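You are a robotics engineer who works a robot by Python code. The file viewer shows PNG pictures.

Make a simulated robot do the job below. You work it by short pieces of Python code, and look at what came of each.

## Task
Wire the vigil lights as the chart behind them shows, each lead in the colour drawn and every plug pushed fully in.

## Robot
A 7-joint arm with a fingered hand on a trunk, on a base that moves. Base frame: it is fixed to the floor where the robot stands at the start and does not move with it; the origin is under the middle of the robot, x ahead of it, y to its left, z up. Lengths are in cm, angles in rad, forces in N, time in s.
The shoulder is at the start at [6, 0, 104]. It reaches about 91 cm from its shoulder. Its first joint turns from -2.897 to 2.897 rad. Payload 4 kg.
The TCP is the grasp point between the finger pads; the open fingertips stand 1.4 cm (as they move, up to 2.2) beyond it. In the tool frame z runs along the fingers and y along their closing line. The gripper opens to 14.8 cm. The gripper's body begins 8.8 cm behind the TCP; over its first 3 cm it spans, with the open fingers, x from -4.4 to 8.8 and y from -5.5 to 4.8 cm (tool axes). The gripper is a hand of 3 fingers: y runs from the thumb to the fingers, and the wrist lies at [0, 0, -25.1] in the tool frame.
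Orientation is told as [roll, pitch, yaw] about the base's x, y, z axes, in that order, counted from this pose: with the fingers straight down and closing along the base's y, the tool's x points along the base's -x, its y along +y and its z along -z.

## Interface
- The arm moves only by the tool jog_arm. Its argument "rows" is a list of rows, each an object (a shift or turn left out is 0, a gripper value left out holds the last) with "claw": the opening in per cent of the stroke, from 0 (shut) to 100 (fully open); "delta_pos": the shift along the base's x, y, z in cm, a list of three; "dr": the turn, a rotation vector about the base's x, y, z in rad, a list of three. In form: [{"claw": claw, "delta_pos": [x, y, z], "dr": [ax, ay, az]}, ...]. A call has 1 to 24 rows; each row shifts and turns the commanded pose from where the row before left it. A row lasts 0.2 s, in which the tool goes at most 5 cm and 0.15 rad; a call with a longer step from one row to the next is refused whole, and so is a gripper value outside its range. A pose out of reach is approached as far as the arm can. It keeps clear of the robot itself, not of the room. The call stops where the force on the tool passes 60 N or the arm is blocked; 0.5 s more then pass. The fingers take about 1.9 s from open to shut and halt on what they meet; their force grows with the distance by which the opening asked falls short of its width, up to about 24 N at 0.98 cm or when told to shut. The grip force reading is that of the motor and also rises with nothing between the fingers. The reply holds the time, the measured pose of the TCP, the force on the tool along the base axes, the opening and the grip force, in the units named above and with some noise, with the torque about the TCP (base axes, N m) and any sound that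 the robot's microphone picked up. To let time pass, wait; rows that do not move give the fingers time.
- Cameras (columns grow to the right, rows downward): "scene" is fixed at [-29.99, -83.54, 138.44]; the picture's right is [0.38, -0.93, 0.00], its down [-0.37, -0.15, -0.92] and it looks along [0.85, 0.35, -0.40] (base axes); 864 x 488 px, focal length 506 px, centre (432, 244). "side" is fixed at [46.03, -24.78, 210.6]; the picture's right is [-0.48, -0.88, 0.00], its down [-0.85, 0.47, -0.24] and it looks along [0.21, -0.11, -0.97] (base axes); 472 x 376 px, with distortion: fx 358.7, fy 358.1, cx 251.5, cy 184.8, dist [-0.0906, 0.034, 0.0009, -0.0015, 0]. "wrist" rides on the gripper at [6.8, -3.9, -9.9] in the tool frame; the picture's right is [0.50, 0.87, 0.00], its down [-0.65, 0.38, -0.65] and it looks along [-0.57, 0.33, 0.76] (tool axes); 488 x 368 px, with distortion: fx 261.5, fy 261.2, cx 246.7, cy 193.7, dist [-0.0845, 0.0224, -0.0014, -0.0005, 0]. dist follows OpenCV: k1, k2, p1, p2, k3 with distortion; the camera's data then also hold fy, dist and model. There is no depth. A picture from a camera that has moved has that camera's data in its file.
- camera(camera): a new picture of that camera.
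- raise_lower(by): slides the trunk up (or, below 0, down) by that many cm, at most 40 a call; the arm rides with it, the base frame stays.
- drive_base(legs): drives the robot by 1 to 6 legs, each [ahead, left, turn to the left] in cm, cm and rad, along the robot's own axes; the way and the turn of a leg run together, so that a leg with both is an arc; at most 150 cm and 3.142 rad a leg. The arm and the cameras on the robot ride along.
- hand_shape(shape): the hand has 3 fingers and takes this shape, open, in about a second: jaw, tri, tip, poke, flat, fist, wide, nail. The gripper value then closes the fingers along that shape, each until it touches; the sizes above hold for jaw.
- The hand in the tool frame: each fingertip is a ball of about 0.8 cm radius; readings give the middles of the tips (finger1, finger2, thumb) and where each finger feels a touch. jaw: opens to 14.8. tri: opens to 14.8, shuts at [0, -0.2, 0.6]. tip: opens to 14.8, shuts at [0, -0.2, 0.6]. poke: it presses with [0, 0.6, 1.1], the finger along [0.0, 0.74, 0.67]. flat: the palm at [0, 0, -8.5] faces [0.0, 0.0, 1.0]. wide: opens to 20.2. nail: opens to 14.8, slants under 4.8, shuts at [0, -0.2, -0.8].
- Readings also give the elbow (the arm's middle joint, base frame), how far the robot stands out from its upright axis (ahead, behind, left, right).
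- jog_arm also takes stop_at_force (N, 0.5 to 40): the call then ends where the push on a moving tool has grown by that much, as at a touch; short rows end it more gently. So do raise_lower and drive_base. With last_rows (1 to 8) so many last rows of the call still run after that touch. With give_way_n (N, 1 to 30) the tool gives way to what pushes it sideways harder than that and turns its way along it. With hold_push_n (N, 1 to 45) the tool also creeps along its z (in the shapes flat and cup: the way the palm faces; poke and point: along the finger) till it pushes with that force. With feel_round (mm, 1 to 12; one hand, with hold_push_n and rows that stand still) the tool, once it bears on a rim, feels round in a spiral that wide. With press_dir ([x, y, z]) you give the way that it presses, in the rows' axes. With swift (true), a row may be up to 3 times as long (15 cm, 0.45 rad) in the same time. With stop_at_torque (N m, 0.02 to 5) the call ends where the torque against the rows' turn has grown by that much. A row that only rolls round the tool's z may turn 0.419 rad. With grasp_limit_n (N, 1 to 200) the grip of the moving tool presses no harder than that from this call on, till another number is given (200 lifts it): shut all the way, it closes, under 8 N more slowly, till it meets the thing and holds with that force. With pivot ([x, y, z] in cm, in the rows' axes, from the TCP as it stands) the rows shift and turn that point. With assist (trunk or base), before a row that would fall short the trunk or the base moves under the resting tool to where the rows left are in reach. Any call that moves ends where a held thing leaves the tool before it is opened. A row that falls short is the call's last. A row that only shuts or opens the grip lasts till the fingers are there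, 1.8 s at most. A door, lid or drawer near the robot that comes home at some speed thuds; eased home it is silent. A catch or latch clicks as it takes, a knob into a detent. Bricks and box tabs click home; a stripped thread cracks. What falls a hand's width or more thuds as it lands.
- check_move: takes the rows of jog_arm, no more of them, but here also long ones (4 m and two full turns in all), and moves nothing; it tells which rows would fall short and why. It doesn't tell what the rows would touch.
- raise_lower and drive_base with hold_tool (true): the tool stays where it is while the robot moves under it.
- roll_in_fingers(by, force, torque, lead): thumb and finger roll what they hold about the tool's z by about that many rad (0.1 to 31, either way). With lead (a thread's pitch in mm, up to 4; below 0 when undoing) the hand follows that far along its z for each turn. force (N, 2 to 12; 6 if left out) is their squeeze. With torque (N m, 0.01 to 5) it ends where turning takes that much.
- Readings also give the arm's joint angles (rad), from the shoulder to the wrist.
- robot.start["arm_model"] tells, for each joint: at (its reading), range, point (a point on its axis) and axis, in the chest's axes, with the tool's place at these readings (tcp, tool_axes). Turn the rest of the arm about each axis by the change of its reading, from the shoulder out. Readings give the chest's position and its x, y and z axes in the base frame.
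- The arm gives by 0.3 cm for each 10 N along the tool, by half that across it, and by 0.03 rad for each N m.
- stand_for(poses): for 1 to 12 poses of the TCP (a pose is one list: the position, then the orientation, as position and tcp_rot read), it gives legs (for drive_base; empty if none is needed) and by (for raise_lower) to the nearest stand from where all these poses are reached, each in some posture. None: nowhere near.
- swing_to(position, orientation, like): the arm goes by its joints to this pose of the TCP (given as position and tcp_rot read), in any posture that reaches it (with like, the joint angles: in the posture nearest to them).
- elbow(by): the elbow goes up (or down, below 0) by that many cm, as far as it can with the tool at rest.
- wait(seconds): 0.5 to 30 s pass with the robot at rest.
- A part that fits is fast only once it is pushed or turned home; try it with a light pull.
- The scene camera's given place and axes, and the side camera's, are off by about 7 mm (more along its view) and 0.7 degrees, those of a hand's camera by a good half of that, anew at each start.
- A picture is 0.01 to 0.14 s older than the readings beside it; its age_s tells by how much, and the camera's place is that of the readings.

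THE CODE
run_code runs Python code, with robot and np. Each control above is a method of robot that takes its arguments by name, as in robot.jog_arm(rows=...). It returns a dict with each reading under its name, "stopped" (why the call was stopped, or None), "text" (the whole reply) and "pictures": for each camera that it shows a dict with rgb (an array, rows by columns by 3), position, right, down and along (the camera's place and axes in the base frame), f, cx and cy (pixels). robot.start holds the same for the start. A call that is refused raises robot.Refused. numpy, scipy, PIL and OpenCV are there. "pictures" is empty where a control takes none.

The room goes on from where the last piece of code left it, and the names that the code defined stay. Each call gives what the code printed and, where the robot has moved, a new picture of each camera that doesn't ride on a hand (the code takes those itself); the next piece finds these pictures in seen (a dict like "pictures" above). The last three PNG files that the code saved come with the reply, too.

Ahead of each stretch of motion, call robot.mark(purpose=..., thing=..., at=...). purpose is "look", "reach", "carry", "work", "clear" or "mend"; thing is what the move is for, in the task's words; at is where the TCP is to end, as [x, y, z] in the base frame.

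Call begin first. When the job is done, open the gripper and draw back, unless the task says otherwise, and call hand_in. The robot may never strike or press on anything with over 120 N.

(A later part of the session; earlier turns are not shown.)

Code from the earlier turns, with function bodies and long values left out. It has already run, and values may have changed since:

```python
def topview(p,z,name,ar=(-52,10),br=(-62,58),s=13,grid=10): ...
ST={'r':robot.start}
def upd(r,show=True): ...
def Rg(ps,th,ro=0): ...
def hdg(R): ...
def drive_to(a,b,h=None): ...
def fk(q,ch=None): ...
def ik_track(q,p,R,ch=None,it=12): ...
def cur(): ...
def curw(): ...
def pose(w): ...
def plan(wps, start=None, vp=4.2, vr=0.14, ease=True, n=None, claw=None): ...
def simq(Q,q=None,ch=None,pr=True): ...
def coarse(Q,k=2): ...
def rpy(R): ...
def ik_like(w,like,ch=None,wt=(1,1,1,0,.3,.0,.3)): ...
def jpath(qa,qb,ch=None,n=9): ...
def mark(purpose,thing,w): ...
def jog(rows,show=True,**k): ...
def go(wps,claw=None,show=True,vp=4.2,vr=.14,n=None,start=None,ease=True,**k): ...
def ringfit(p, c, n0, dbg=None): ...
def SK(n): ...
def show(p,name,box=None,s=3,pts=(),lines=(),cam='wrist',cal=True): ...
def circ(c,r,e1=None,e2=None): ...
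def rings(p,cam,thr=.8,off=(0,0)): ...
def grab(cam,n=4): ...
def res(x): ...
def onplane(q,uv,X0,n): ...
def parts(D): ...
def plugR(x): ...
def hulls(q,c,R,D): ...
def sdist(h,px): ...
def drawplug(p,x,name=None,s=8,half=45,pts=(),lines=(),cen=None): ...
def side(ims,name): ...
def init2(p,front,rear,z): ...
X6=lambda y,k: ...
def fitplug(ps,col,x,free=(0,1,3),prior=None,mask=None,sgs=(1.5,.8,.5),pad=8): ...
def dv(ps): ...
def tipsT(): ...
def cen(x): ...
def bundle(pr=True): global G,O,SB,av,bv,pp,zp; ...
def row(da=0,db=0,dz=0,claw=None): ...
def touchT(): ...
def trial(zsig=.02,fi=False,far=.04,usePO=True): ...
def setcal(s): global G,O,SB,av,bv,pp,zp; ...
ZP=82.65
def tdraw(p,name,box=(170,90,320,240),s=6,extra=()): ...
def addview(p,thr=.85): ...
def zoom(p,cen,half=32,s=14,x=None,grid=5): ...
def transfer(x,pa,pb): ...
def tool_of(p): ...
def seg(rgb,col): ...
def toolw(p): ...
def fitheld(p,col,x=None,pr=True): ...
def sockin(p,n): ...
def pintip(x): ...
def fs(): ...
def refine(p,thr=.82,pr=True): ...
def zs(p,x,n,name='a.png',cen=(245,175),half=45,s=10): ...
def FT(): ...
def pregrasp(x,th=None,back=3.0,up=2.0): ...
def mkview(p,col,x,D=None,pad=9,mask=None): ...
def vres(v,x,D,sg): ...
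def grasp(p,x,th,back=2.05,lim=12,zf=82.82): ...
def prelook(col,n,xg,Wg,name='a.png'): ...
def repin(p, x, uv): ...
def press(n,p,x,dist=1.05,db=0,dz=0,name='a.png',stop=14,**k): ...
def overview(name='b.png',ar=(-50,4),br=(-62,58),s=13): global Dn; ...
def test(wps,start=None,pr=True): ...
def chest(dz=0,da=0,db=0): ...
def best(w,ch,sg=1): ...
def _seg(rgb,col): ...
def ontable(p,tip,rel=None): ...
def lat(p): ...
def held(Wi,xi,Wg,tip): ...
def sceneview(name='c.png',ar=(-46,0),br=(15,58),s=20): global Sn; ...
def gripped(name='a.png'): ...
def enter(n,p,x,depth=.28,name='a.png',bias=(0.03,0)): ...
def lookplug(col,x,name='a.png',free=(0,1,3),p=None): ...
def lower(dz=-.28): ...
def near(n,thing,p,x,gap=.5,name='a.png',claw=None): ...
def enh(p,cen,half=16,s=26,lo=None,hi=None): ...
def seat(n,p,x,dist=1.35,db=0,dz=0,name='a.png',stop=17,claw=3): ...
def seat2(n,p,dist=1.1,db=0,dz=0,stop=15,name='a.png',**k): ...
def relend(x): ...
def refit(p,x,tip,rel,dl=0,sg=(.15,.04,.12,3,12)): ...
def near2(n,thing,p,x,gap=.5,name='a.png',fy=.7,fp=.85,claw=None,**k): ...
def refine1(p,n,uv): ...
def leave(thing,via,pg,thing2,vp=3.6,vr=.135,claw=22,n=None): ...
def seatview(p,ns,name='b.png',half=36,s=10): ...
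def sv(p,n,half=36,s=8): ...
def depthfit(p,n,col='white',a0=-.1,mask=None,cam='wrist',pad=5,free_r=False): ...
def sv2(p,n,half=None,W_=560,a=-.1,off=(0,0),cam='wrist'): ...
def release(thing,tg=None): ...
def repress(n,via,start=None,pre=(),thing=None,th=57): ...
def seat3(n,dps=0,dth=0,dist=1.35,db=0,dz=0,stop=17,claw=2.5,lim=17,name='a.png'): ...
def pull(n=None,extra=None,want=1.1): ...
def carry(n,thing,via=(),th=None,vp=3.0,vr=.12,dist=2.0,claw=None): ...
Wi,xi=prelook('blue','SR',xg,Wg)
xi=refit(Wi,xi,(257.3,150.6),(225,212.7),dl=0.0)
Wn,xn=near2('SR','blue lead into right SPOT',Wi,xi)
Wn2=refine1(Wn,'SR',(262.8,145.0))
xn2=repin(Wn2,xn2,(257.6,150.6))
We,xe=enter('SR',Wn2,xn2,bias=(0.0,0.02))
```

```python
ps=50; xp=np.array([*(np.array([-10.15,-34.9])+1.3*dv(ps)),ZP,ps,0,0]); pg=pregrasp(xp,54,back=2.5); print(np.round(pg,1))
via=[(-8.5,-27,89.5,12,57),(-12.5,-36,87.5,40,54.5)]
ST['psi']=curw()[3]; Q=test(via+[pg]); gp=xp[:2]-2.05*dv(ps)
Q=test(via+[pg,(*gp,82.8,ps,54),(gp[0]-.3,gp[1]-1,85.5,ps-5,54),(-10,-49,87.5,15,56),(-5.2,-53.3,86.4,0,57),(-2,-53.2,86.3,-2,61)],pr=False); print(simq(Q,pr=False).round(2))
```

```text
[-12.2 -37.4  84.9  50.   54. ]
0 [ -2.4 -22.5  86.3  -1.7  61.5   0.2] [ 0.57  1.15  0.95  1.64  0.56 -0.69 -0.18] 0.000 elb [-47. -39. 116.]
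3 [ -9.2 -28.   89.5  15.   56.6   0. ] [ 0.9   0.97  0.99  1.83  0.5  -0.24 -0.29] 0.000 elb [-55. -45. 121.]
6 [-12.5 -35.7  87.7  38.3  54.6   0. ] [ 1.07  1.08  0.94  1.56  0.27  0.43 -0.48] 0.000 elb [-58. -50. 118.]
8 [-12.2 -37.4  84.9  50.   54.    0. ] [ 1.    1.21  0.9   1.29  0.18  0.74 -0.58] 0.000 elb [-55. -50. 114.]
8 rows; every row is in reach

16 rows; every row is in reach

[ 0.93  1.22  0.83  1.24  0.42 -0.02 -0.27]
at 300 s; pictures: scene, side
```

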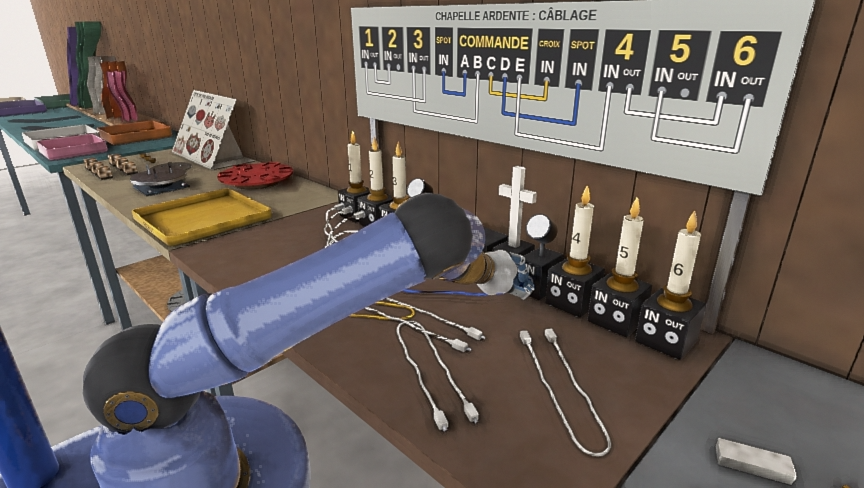

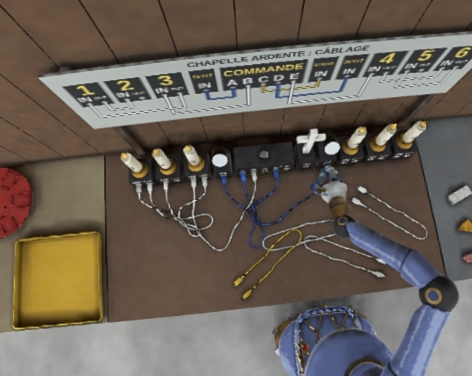

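```python
def leave(thing,via,pg,thing2,vp=3.6,vr=.135,claw=21,n=None):
    w=curw(); ST['psi']=w[3]; w1=w+[-2.2,0,1.1,0,0,0]
    mark('clear',thing,w1); r=jog([row(claw=16),row()],False)
    if n:
        p=refine(grab('wrist',2),.8,False); sv2(p,n).save('c.png')
    mark('reach',thing2,pg)
    rows,Q=plan(list(via)+[pg],start=w1,claw=claw,vp=vp,vr=vr); rows=[row(-.6,0,.2),row(-1.6,0,.9)]+rows+[row()]
    while len(rows)>24:
        r=jog(rows[:20],False); rows=rows[20:]
        if r['stopped']: return upd(r)
    r=jog(rows); ST['psi']=pg[3]; return r
leave('blue lead into right SPOT',via,pg,'white lead, plug for 6 OUT',n='SR',vp=3.2); Wp,xp=lookplug('white',xp)
```

```text
t 304.1 stop None | pinch [-12.29 -37.33  84.75] psi 50.1 th 53.8 roll -0.1 | F(abz) [0.3 0.5 0.2] w 3.05 gf 0.1 q [ 0.99  1.19  0.88  1.3   0.2   0.74 -0.59]
   joints allow a turn about the tool's z of [4.014, -2.967]
plug [ -9.57 -33.94  82.65  54.73   0.     0.  ] rms 0.14 tool(cam) [-12.34 -37.34  84.83  50.13  53.69  -0.04] read [-12.29 -37.33  84.75  50.08  53.79  -0.05]
model pin px [257.4 128.9] relief end px [223.3 181.9]
at 304 s; pictures: scene, side, c.png, a.png
```

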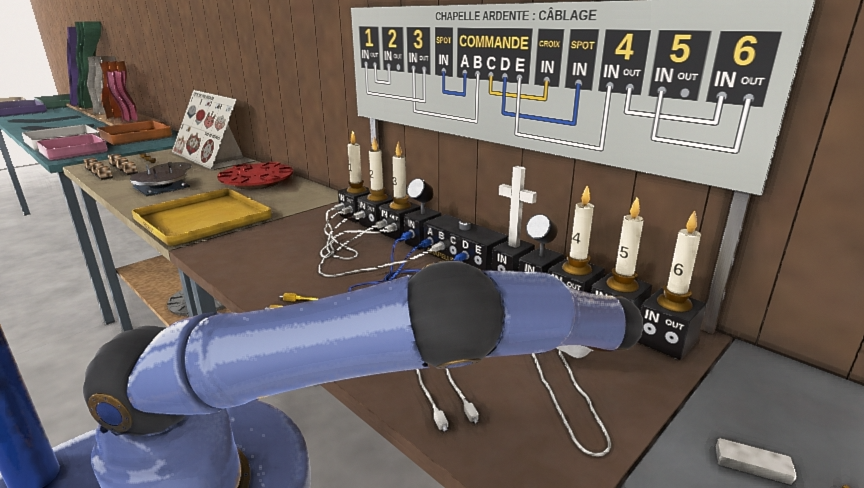

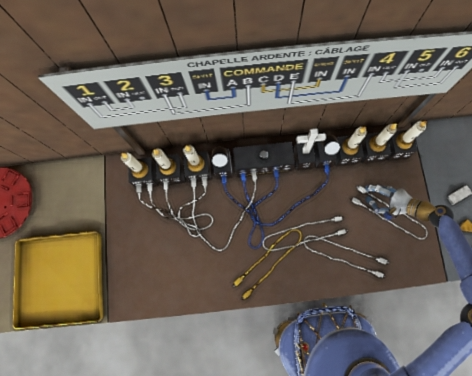

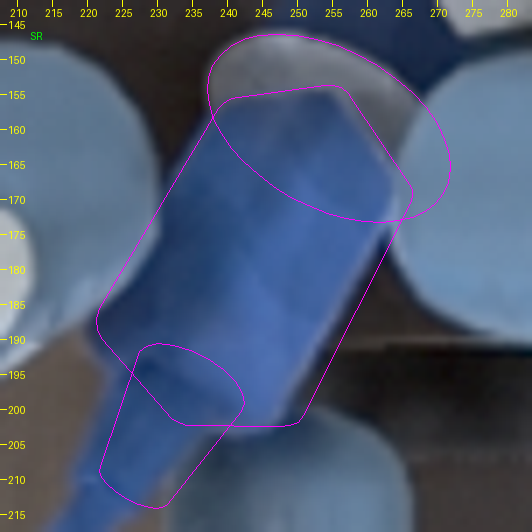

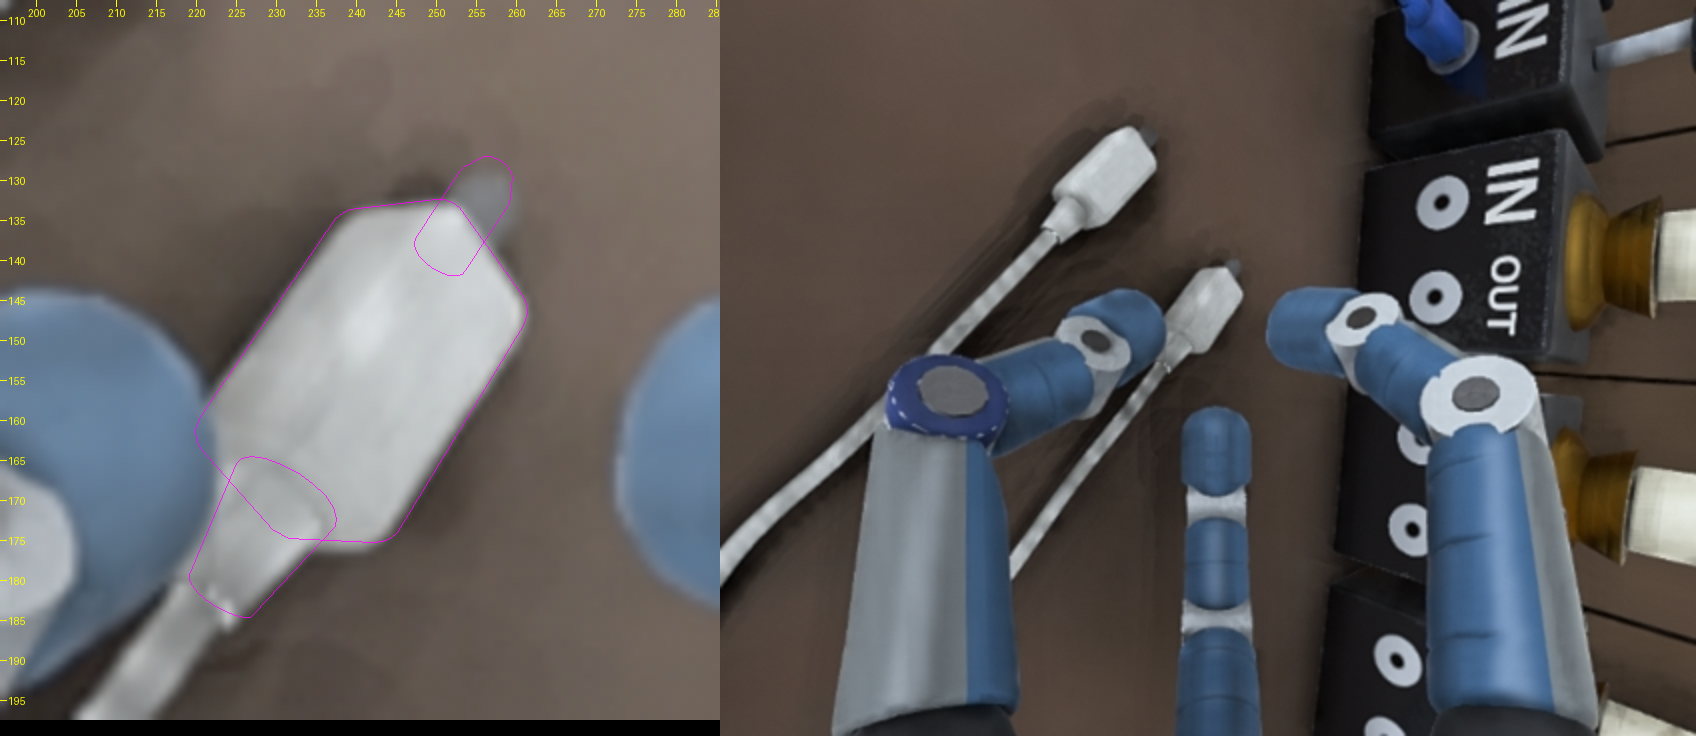

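```python
xp[3]=53.5
grasp(Wp,xp,54,back=2.05,zf=82.8); Wg=gripped(); enh(Wg,(238,185),45,9).save('b.png'); print(toolw(Wg).round(2))
```

```text
t 306.6 stop None | pinch [-10.8  -35.63  82.73] psi 53.4 th 53.6 roll -0.1 | F(abz) [-0.7 -0.3  1.9] w 1.83 gf 8.5 q [ 0.91  1.26  0.86  1.18  0.18  0.8  -0.61]
   mean force [0.04, -0.08, 1.98]
   touch [[0.11, 0.61, 1.04], [-0.86, 0.27, 0.38], [-0.3, -0.96, 0.52]]
   joints allow a turn about the tool's z of [4.014, -2.967]
   t 306.6 w 1.83 gf 8.5 r [0.77 1.41 1.41] z [0.08 0.45 0.43] tipz [84.2  82.93 82.83] touch [[-9.83, -35.11, 83.34], [-10.35, -36.13, 82.91], [-11.41, -35.3, 82.72]] mF [0.04, -0.08, 1.98]
[ 0.1 -0.1  2. ]
model pin px [264.8 151.8] relief end px [221.8 212.5]
[-10.79 -35.69  82.81  53.31  53.64  -0.  ]
at 307 s; pictures: scene, side, a.png, b.png
```

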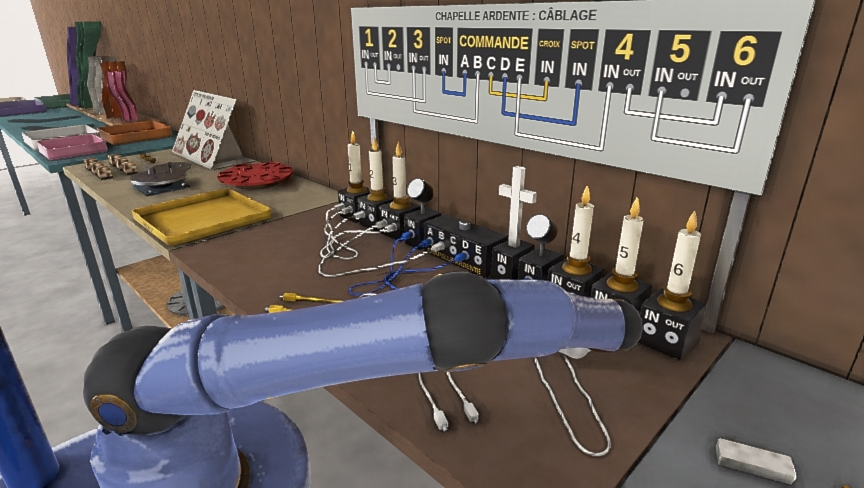

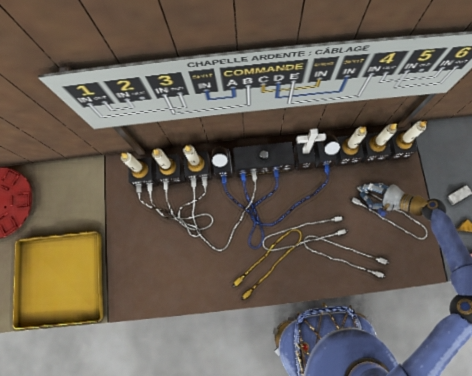

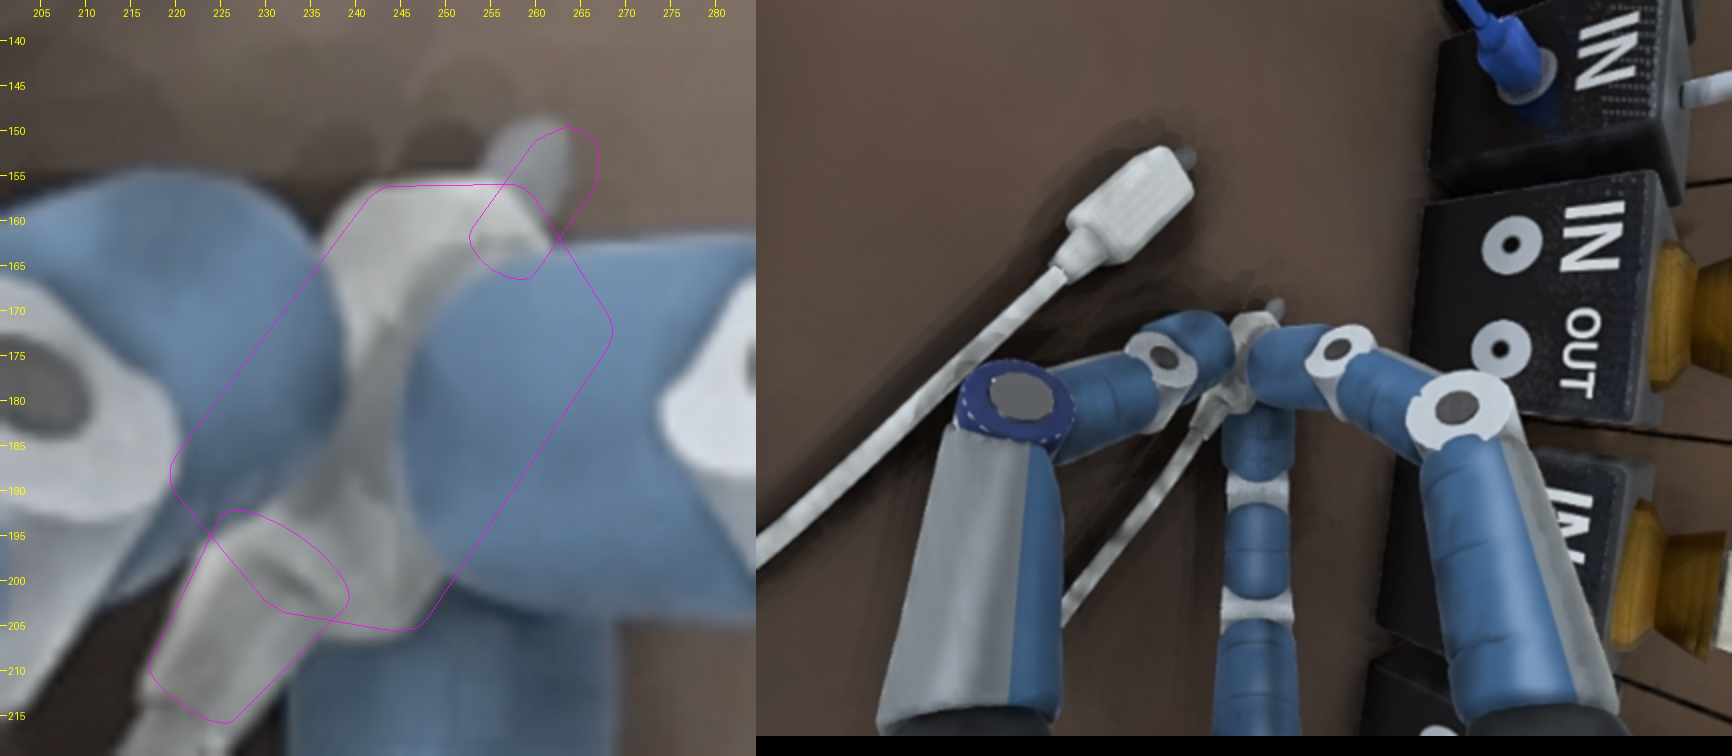

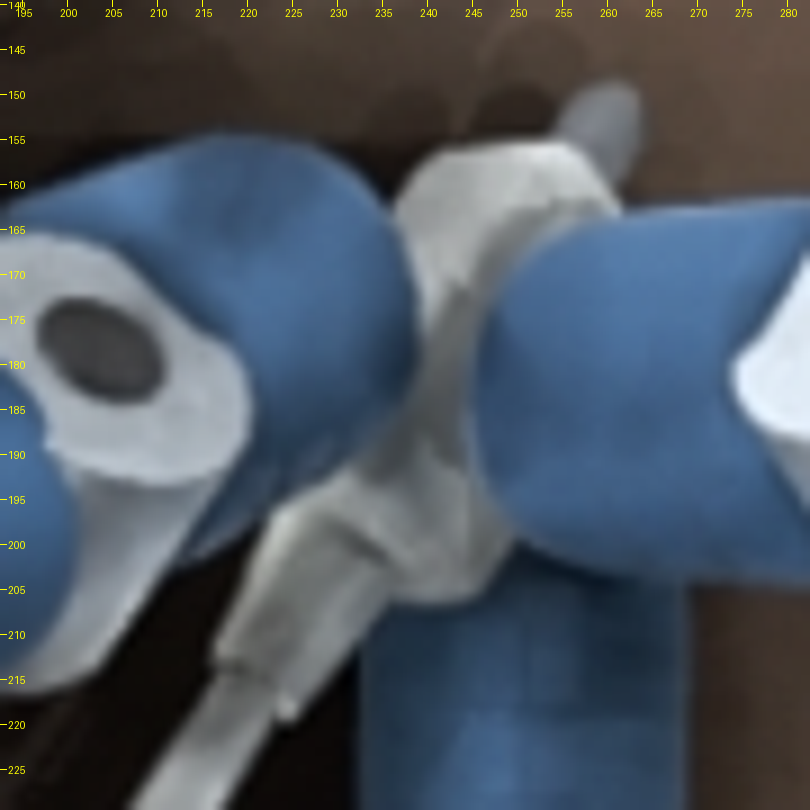

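```python
xg=ontable(Wg,(261.3,150.3),(220.3,215.3)); print(xg.round(2))
w=curw()
carry('6O','white lead, plug for 6 OUT',via=[(w[0]-.1,w[1]-1.5,85.5,47,54),(-9,-49.5,87.2,13,56.5)],th=58,vp=2.8)
Wi,xi=prelook('white','6O',xg,Wg)
```

```text
pin from pinch: along 2.95 left 0.30 down 0.12 yaw 3.7
[ -9.82 -33.99  82.69  56.97   0.     0.  ]
t 309.4 stop None | pinch [ -5.23 -53.43  86.72] psi 0.2 th 58.2 roll 0.2 | F(abz) [0.3 0.2 0. ] w 1.76 gf 7.7 q [ 1.    1.13  0.8   1.34  0.47  0.04 -0.3 ]
   mean force [0.31, -0.49, 0.08]
   touch [[-0.1, 0.14, 0.59], [-0.84, 0.16, 0.51], [-0.35, -0.99, 0.33]]
   joints allow a turn about the tool's z of [4.014, -4.363]
   t 309.4 w 1.76 gf 7.7 r [0.42 1.34 1.54] z [0.13 0.53 0.35] tipz [87.89 86.77 86.73] touch [[-4.89, -53.6, 87.28], [-5.29, -53.98, 86.79], [-5.53, -52.74, 86.76]] mF [0.31, -0.49, 0.08]
refine ['6I', '6O'] [ 0.05 -0.04  0.15] res 0.27
as gripped [ -3.19 -53.22  86.7    3.96   4.44  -0.18] pin [ -2.19 -53.15  86.78] socket -53.24 85.95 pin px [261.3 150.3]
at 309 s; pictures: scene, side, a.png
```

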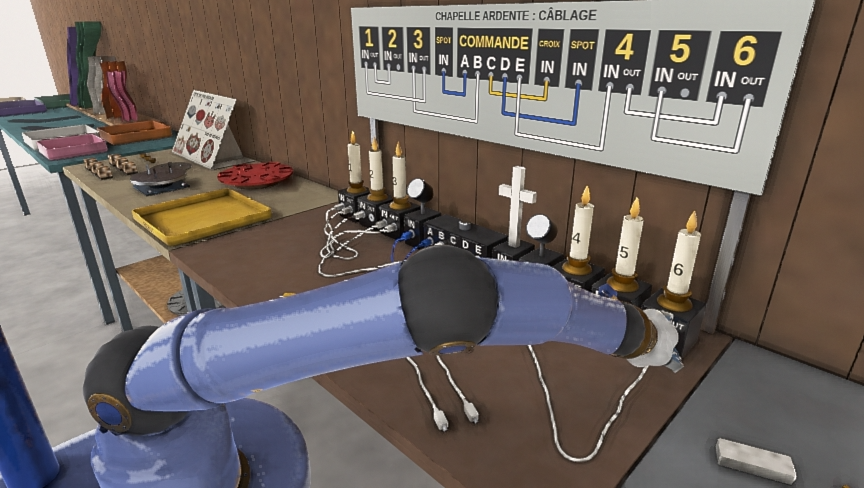

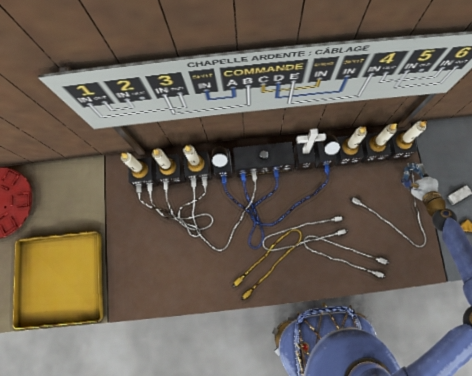

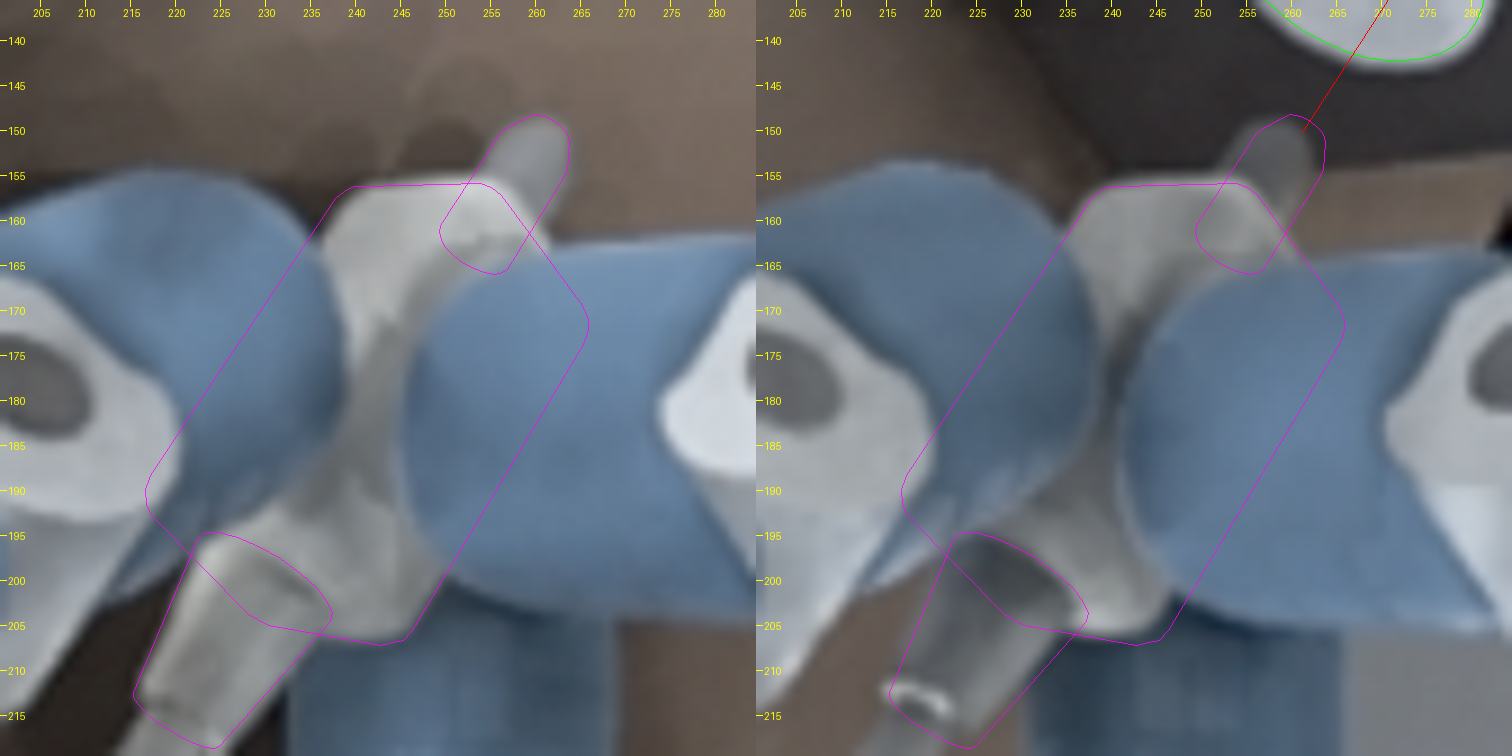

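```python
print(lat(Wi)-lat(Wg)); xi=refit(Wi,xi,(259.7,150.7),(219,214.3),dl=0.03)
Wn,xn=near2('6O','white lead into 6 OUT',Wi,xi); enh(Wn,(258,150),18,22).save('b.png')
```

```text
0.0743477309068272
change slide/lat/up/yaw/pitch [ 0.01  0.01 -0.07 -1.35 -1.58] pose [ -3.17 -53.23  86.58   2.61   2.86  -0.18] pin [ -2.17 -53.18  86.63] +- [0.04 0.04 0.06] from pinch [ 2.96  0.28 -0.04] res [ 0.1 -0.   0.1  0.2]
shift [ 1.67  0.03 -0.56] turn -1.8 -2.4
t 310.6 stop None | pinch [ -3.51 -53.36  86.01] psi -1.9 th 55.9 roll 0.3 | F(abz) [ 1.1 -0.7  0.1] w 1.69 gf 8.4 q [ 0.86  1.11  0.64  1.25  0.53  0.09 -0.21]
   touch [[-0.03, -0.17, 0.69], [-0.92, 0.24, 0.5], [-0.33, -1.01, 0.48]]
   joints allow a turn about the tool's z of [3.84, -4.363]
   t 310.6 w 1.69 gf 8.4 r [0.42 1.45 1.54] z [0.13 0.48 0.35] tipz [87.18 86.   86.04] touch [[-3.11, -53.24, 86.43], [-3.61, -54.03, 86.07], [-3.65, -52.65, 85.99]] mF None
refine ['6I', '6O'] [ 0.11 -0.17  0.07] res 0.86
plug [ -1.4  -53.2   85.87   0.48   0.63   0.06] pin [ -0.4  -53.19  85.88] socket -53.24 85.95 pin px [259.7 150.7] rel px [219.1 214.5]
at 311 s; pictures: scene, side, a.png, b.png
```

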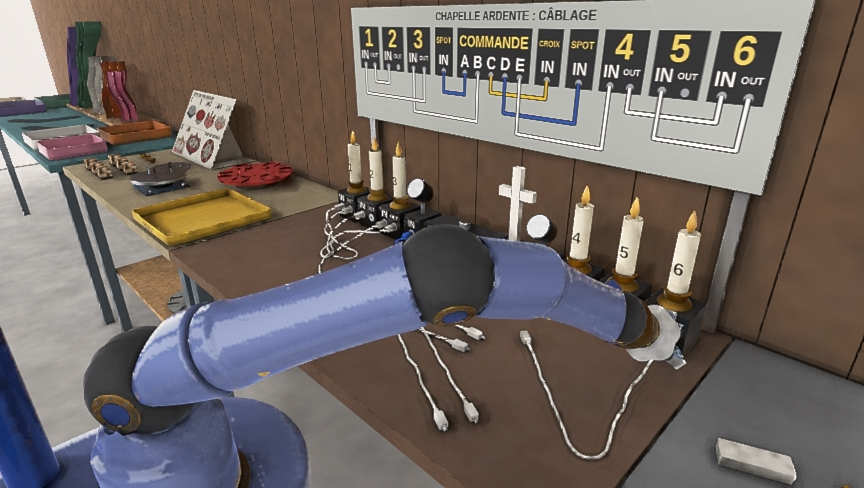

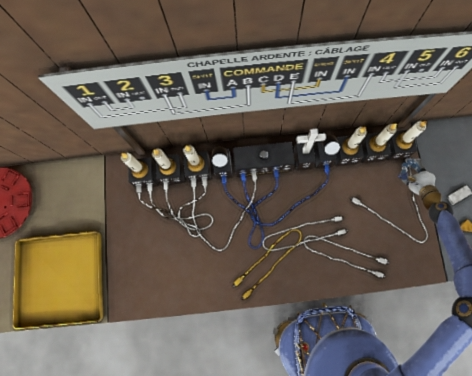

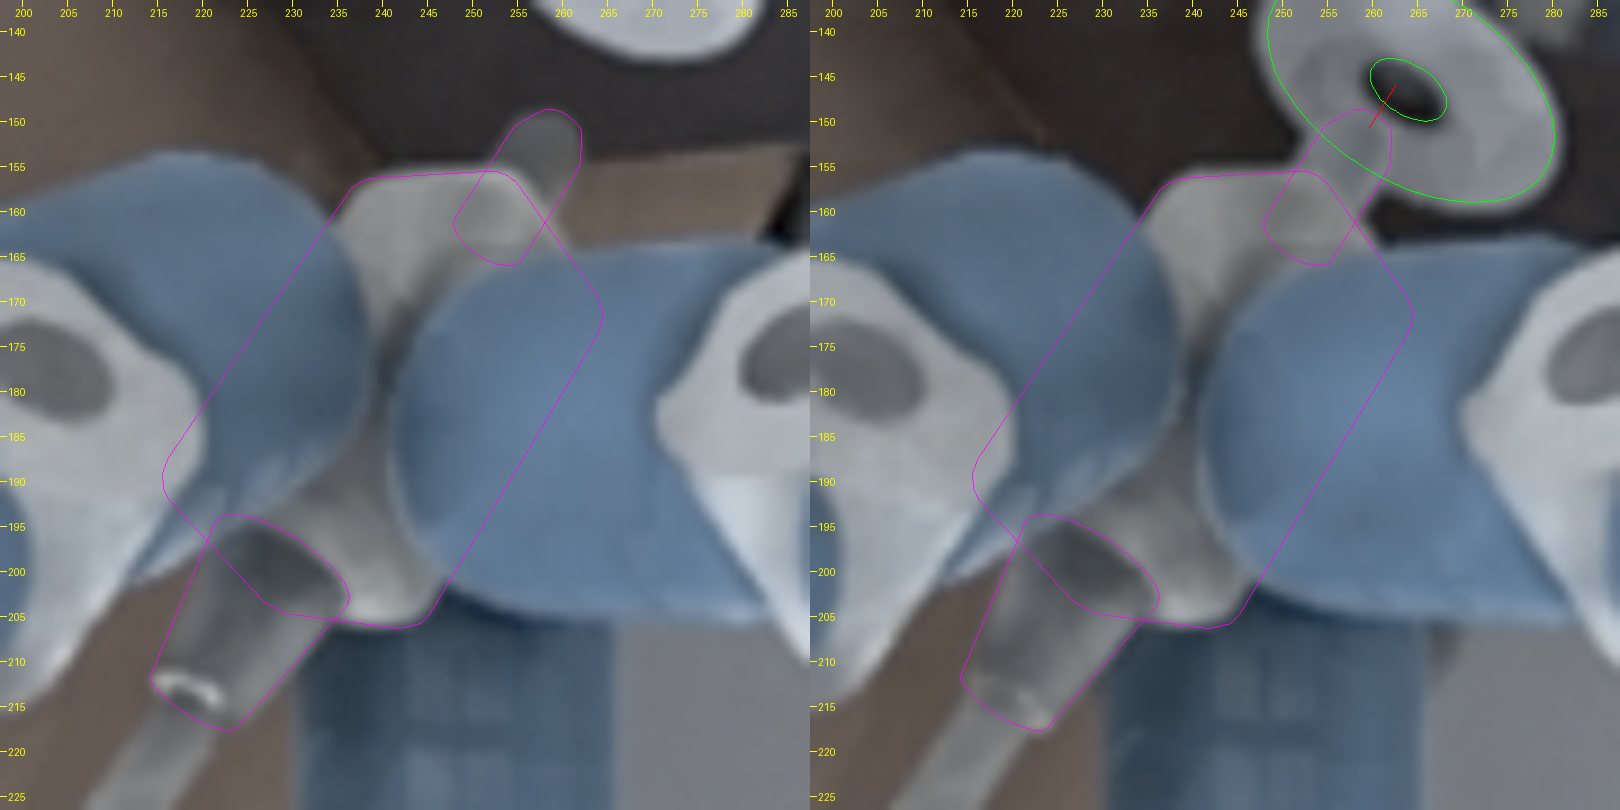

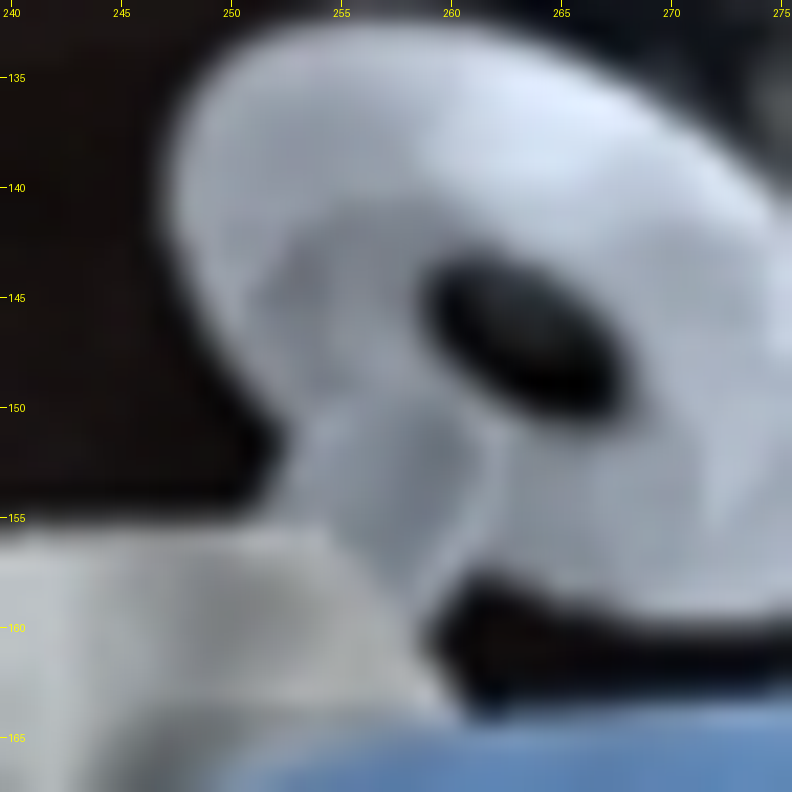

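```python
Wr=grab('wrist',3); print(toolw(Wr).round(2),curw().round(2),toolw(Wn).round(2))
Wn2=refine1(Wr,'6O',(263.3,146.9)); xn2=transfer(xi,Wi,Wn2); xn2=repin(Wn2,xn2,(259.5,150.6)); print(toolw(Wn2).round(2),pintip(xn2).round(2))
We,xe=enter('6O',Wn2,xn2,bias=(0.0,0.02)); side([enh(We,(257,153),18,22)],'b.png')
```

```text
[ -3.47 -53.18  85.95  -1.76  55.8    0.25] [ -3.51 -53.36  86.01  -1.88  55.89   0.28] [ -3.37 -53.36  86.03  -1.83  55.85   0.25]
refine1 [ 0.07 -0.12  0.16]
[ -3.39 -53.32  86.12  -1.78  55.86   0.19] [ -0.42 -53.14  85.95]
shift [ 0.42 -0.1   0.02]
t 312.6 stop None | pinch [ -2.9  -53.46  86.09] psi -1.5 th 55.8 roll 0.3 | F(abz) [-4.7  0.8  0.9] w 1.77 gf 11.5 q [ 0.83  1.11  0.61  1.21  0.53  0.11 -0.2 ]
   mean force [-3.87, 2.72, 1.52]
   touch [[0.18, -0.14, 0.95], [-0.91, 0.17, 0.37], [-0.21, -1.01, 0.49]]
   joints allow a turn about the tool's z of [3.84, -4.363]
   t 312.6 w 1.77 gf 11.5 r [0.52 1.34 1.54] z [0.01 0.46 0.35] tipz [87.41 86.18 86.12] touch [[-2.18, -53.27, 86.53], [-3.12, -54.06, 86.2], [-2.98, -52.69, 86.15]] mF [-3.87, 2.72, 1.52]
F [-4.6  1.   1.5]
refine ['6I'] [0.14 0.01 0.12] res 0.20
pin [  0.18 -53.28  86.01]
at 313 s; pictures: scene, side, a.png, b.png
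```

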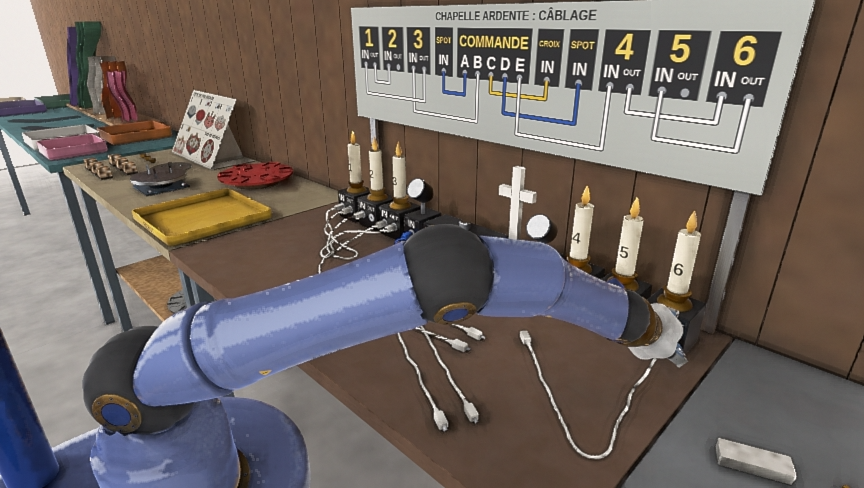

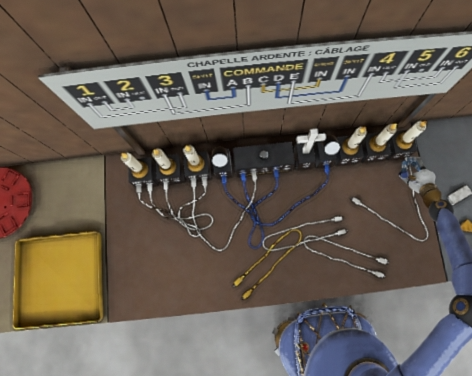

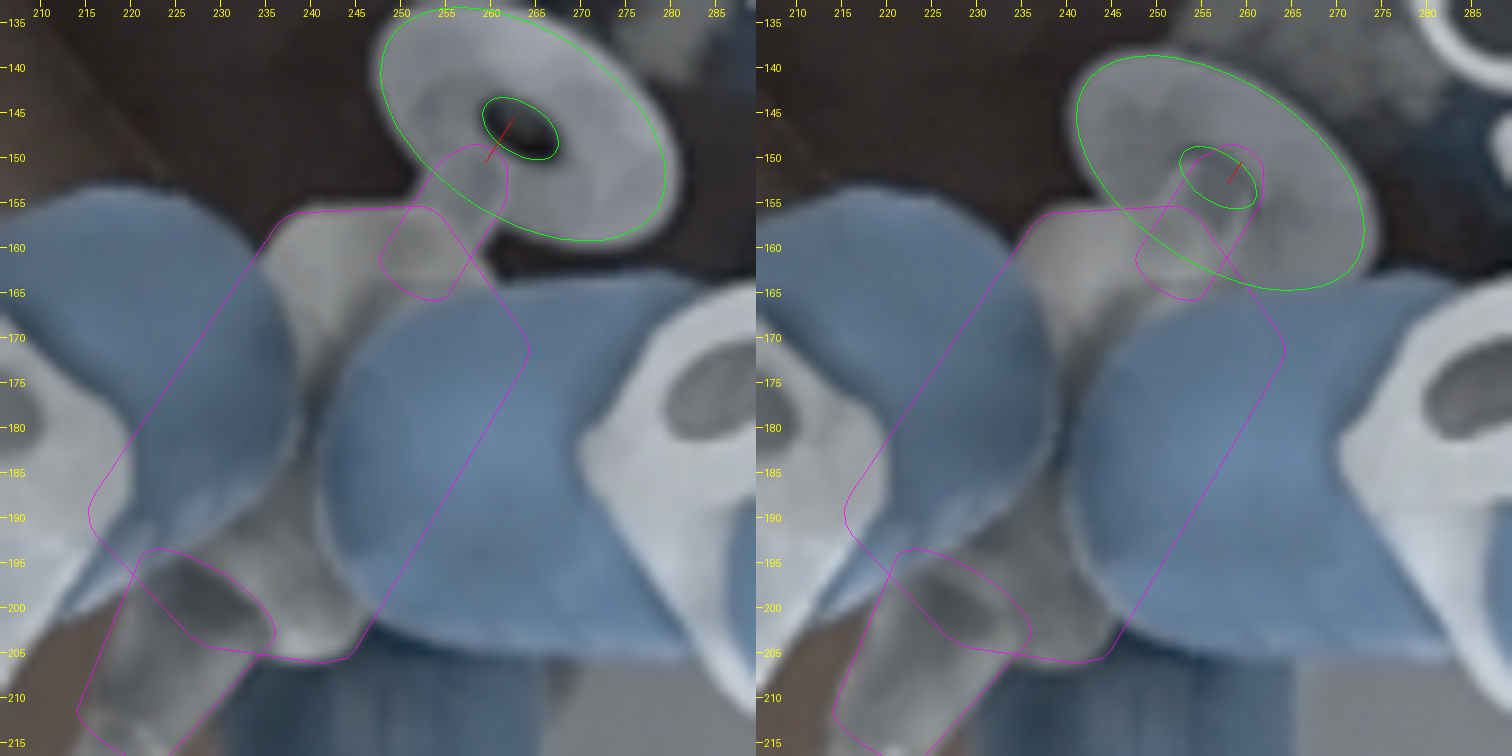

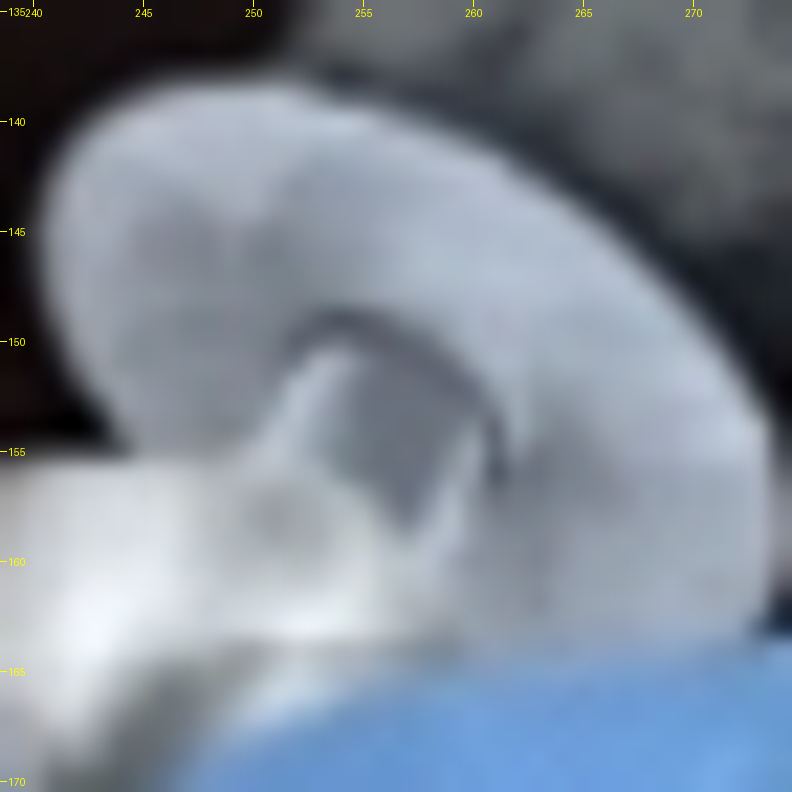

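```python
Ws=seat3('6O',dist=1.35,dz=.05,db=.08)
```

```text
t 315.8 stop None | pinch [ -1.85 -53.3   86.34] psi -1.8 th 55.7 roll 0.2 | F(abz) [-13.9   0.3   3.4] w 1.83 gf 16.9 q [ 0.78  1.12  0.56  1.15  0.54  0.14 -0.16]
   mean force [-12.21, 6.25, 2.81]
   touch [[-0.01, -0.4, 0.74], [-1.04, 0.26, 0.44], [-0.18, -0.99, 0.42]]
   joints allow a turn about the tool's z of [3.665, -4.189]
   heard snap
   t 315.8 w 1.83 gf 16.9 r [0.11 1.49 1.38] z [-0.1   0.51  0.35] tipz [87.39 86.19 86.49] touch [[-1.46, -52.98, 86.65], [-2.06, -54.04, 86.35], [-1.96, -52.53, 86.47]] mF [-12.21, 6.25, 2.81]
F [-13.7   1.    2.8] heard snap
refine ['6I'] [ 0.02 -0.02  0.02] res 0.03
pull [ 0.4 -0.2  2.2] [ 2.7 -0.5  2.3] None [ -2.11 -53.24  86.26  -1.79  55.98   0.26]
at 318 s; pictures: scene, side, a.png
```

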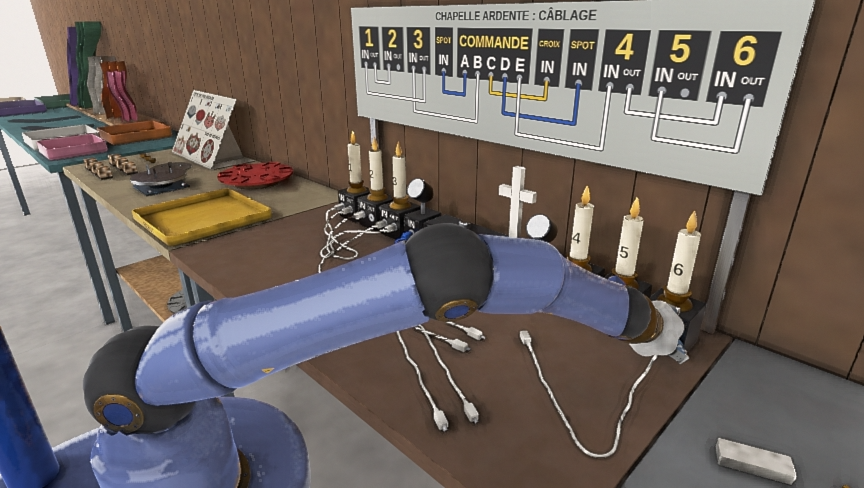

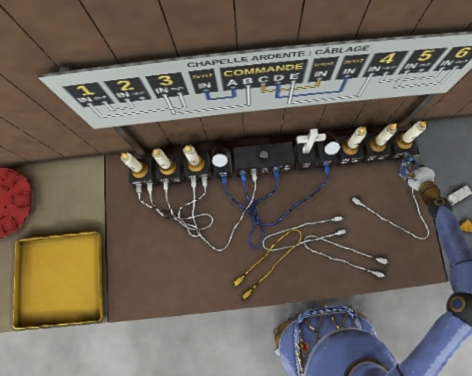

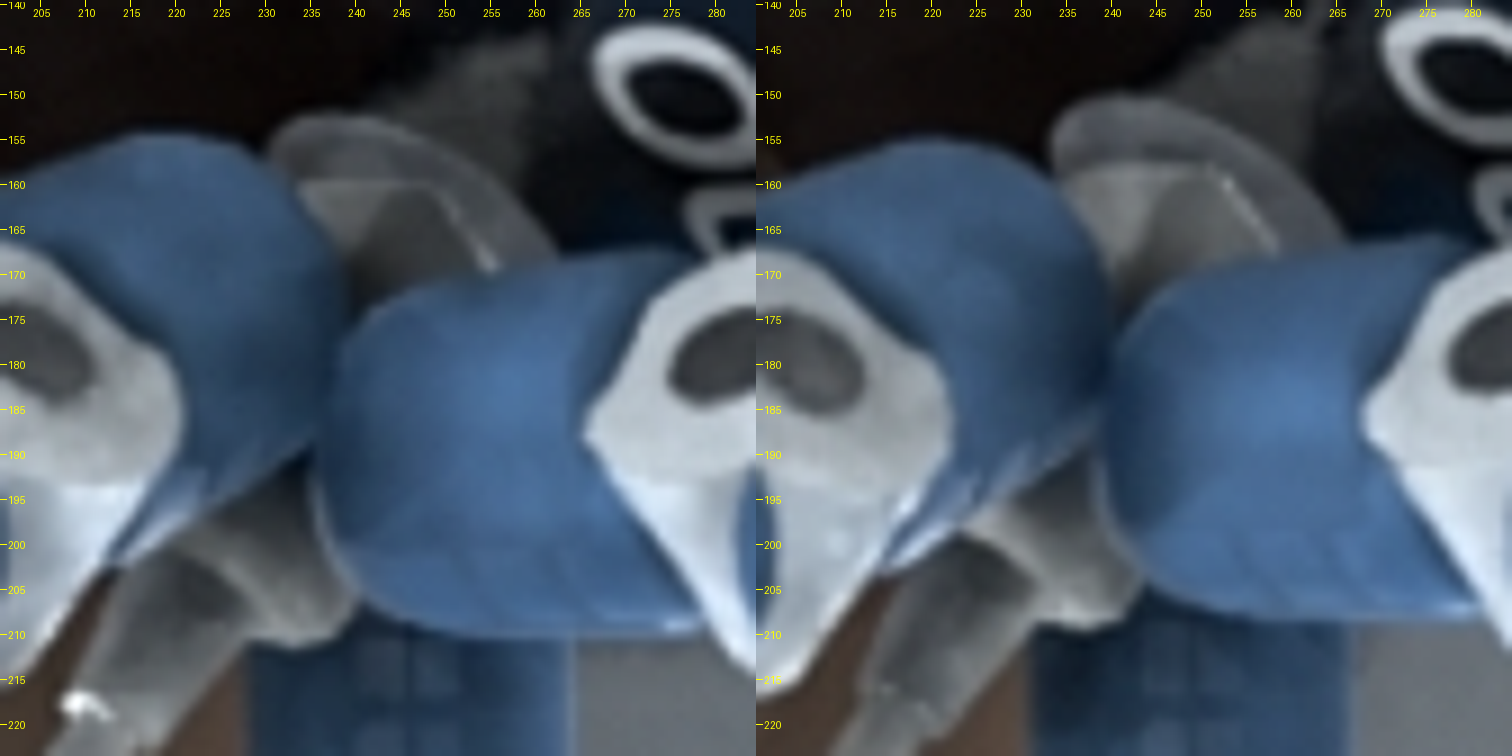

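```python
_=overview('b.png',ar=(-46,2),br=(-62,-8),s=14)
ps=53; xp=np.array([*(np.array([-14.2,-31.9])+1.3*dv(ps)),ZP,ps,0,0]); pg=pregrasp(xp,54,back=2.5); print(np.round(pg,1))
via=[(-9,-49,89.5,12,55.5),(-15.5,-38,87.5,43,54.3)]
ST['psi']=curw()[3]; rows,Q=plan(via+[pg]); t=robot.check_move(rows=coarse(Q,1))['text'].split('fingertips')[0]; print(t)
if 'every row' in t:
    leave('white lead into 6 OUT',via,pg,'white lead, plug for 5 IN',n='6O',vp=3.2); Wp,xp=lookplug('white',xp)
```

```text
[-16.1 -34.5  84.9  53.   54. ]
every row is in reach

t 321.9 stop None | pinch [-16.18 -34.43  84.79] psi 53.0 th 53.6 roll -0.1 | F(abz) [-0.  -0.2 -0.6] w 3.01 gf 0.0 q [ 1.07  1.13  0.91  1.5   0.23  0.68 -0.65]
   joints allow a turn about the tool's z of [4.189, -3.142]
plug [-13.4  -30.8   82.65  54.16   0.     0.  ] rms 0.13 tool(cam) [-16.11 -34.57  84.86  52.96  53.59  -0.06] read [-16.18 -34.43  84.79  52.96  53.58  -0.08]
model pin px [259.2 126.5] relief end px [222.8 175.9]
at 322 s; pictures: scene, side, b.png, c.png, a.png
```

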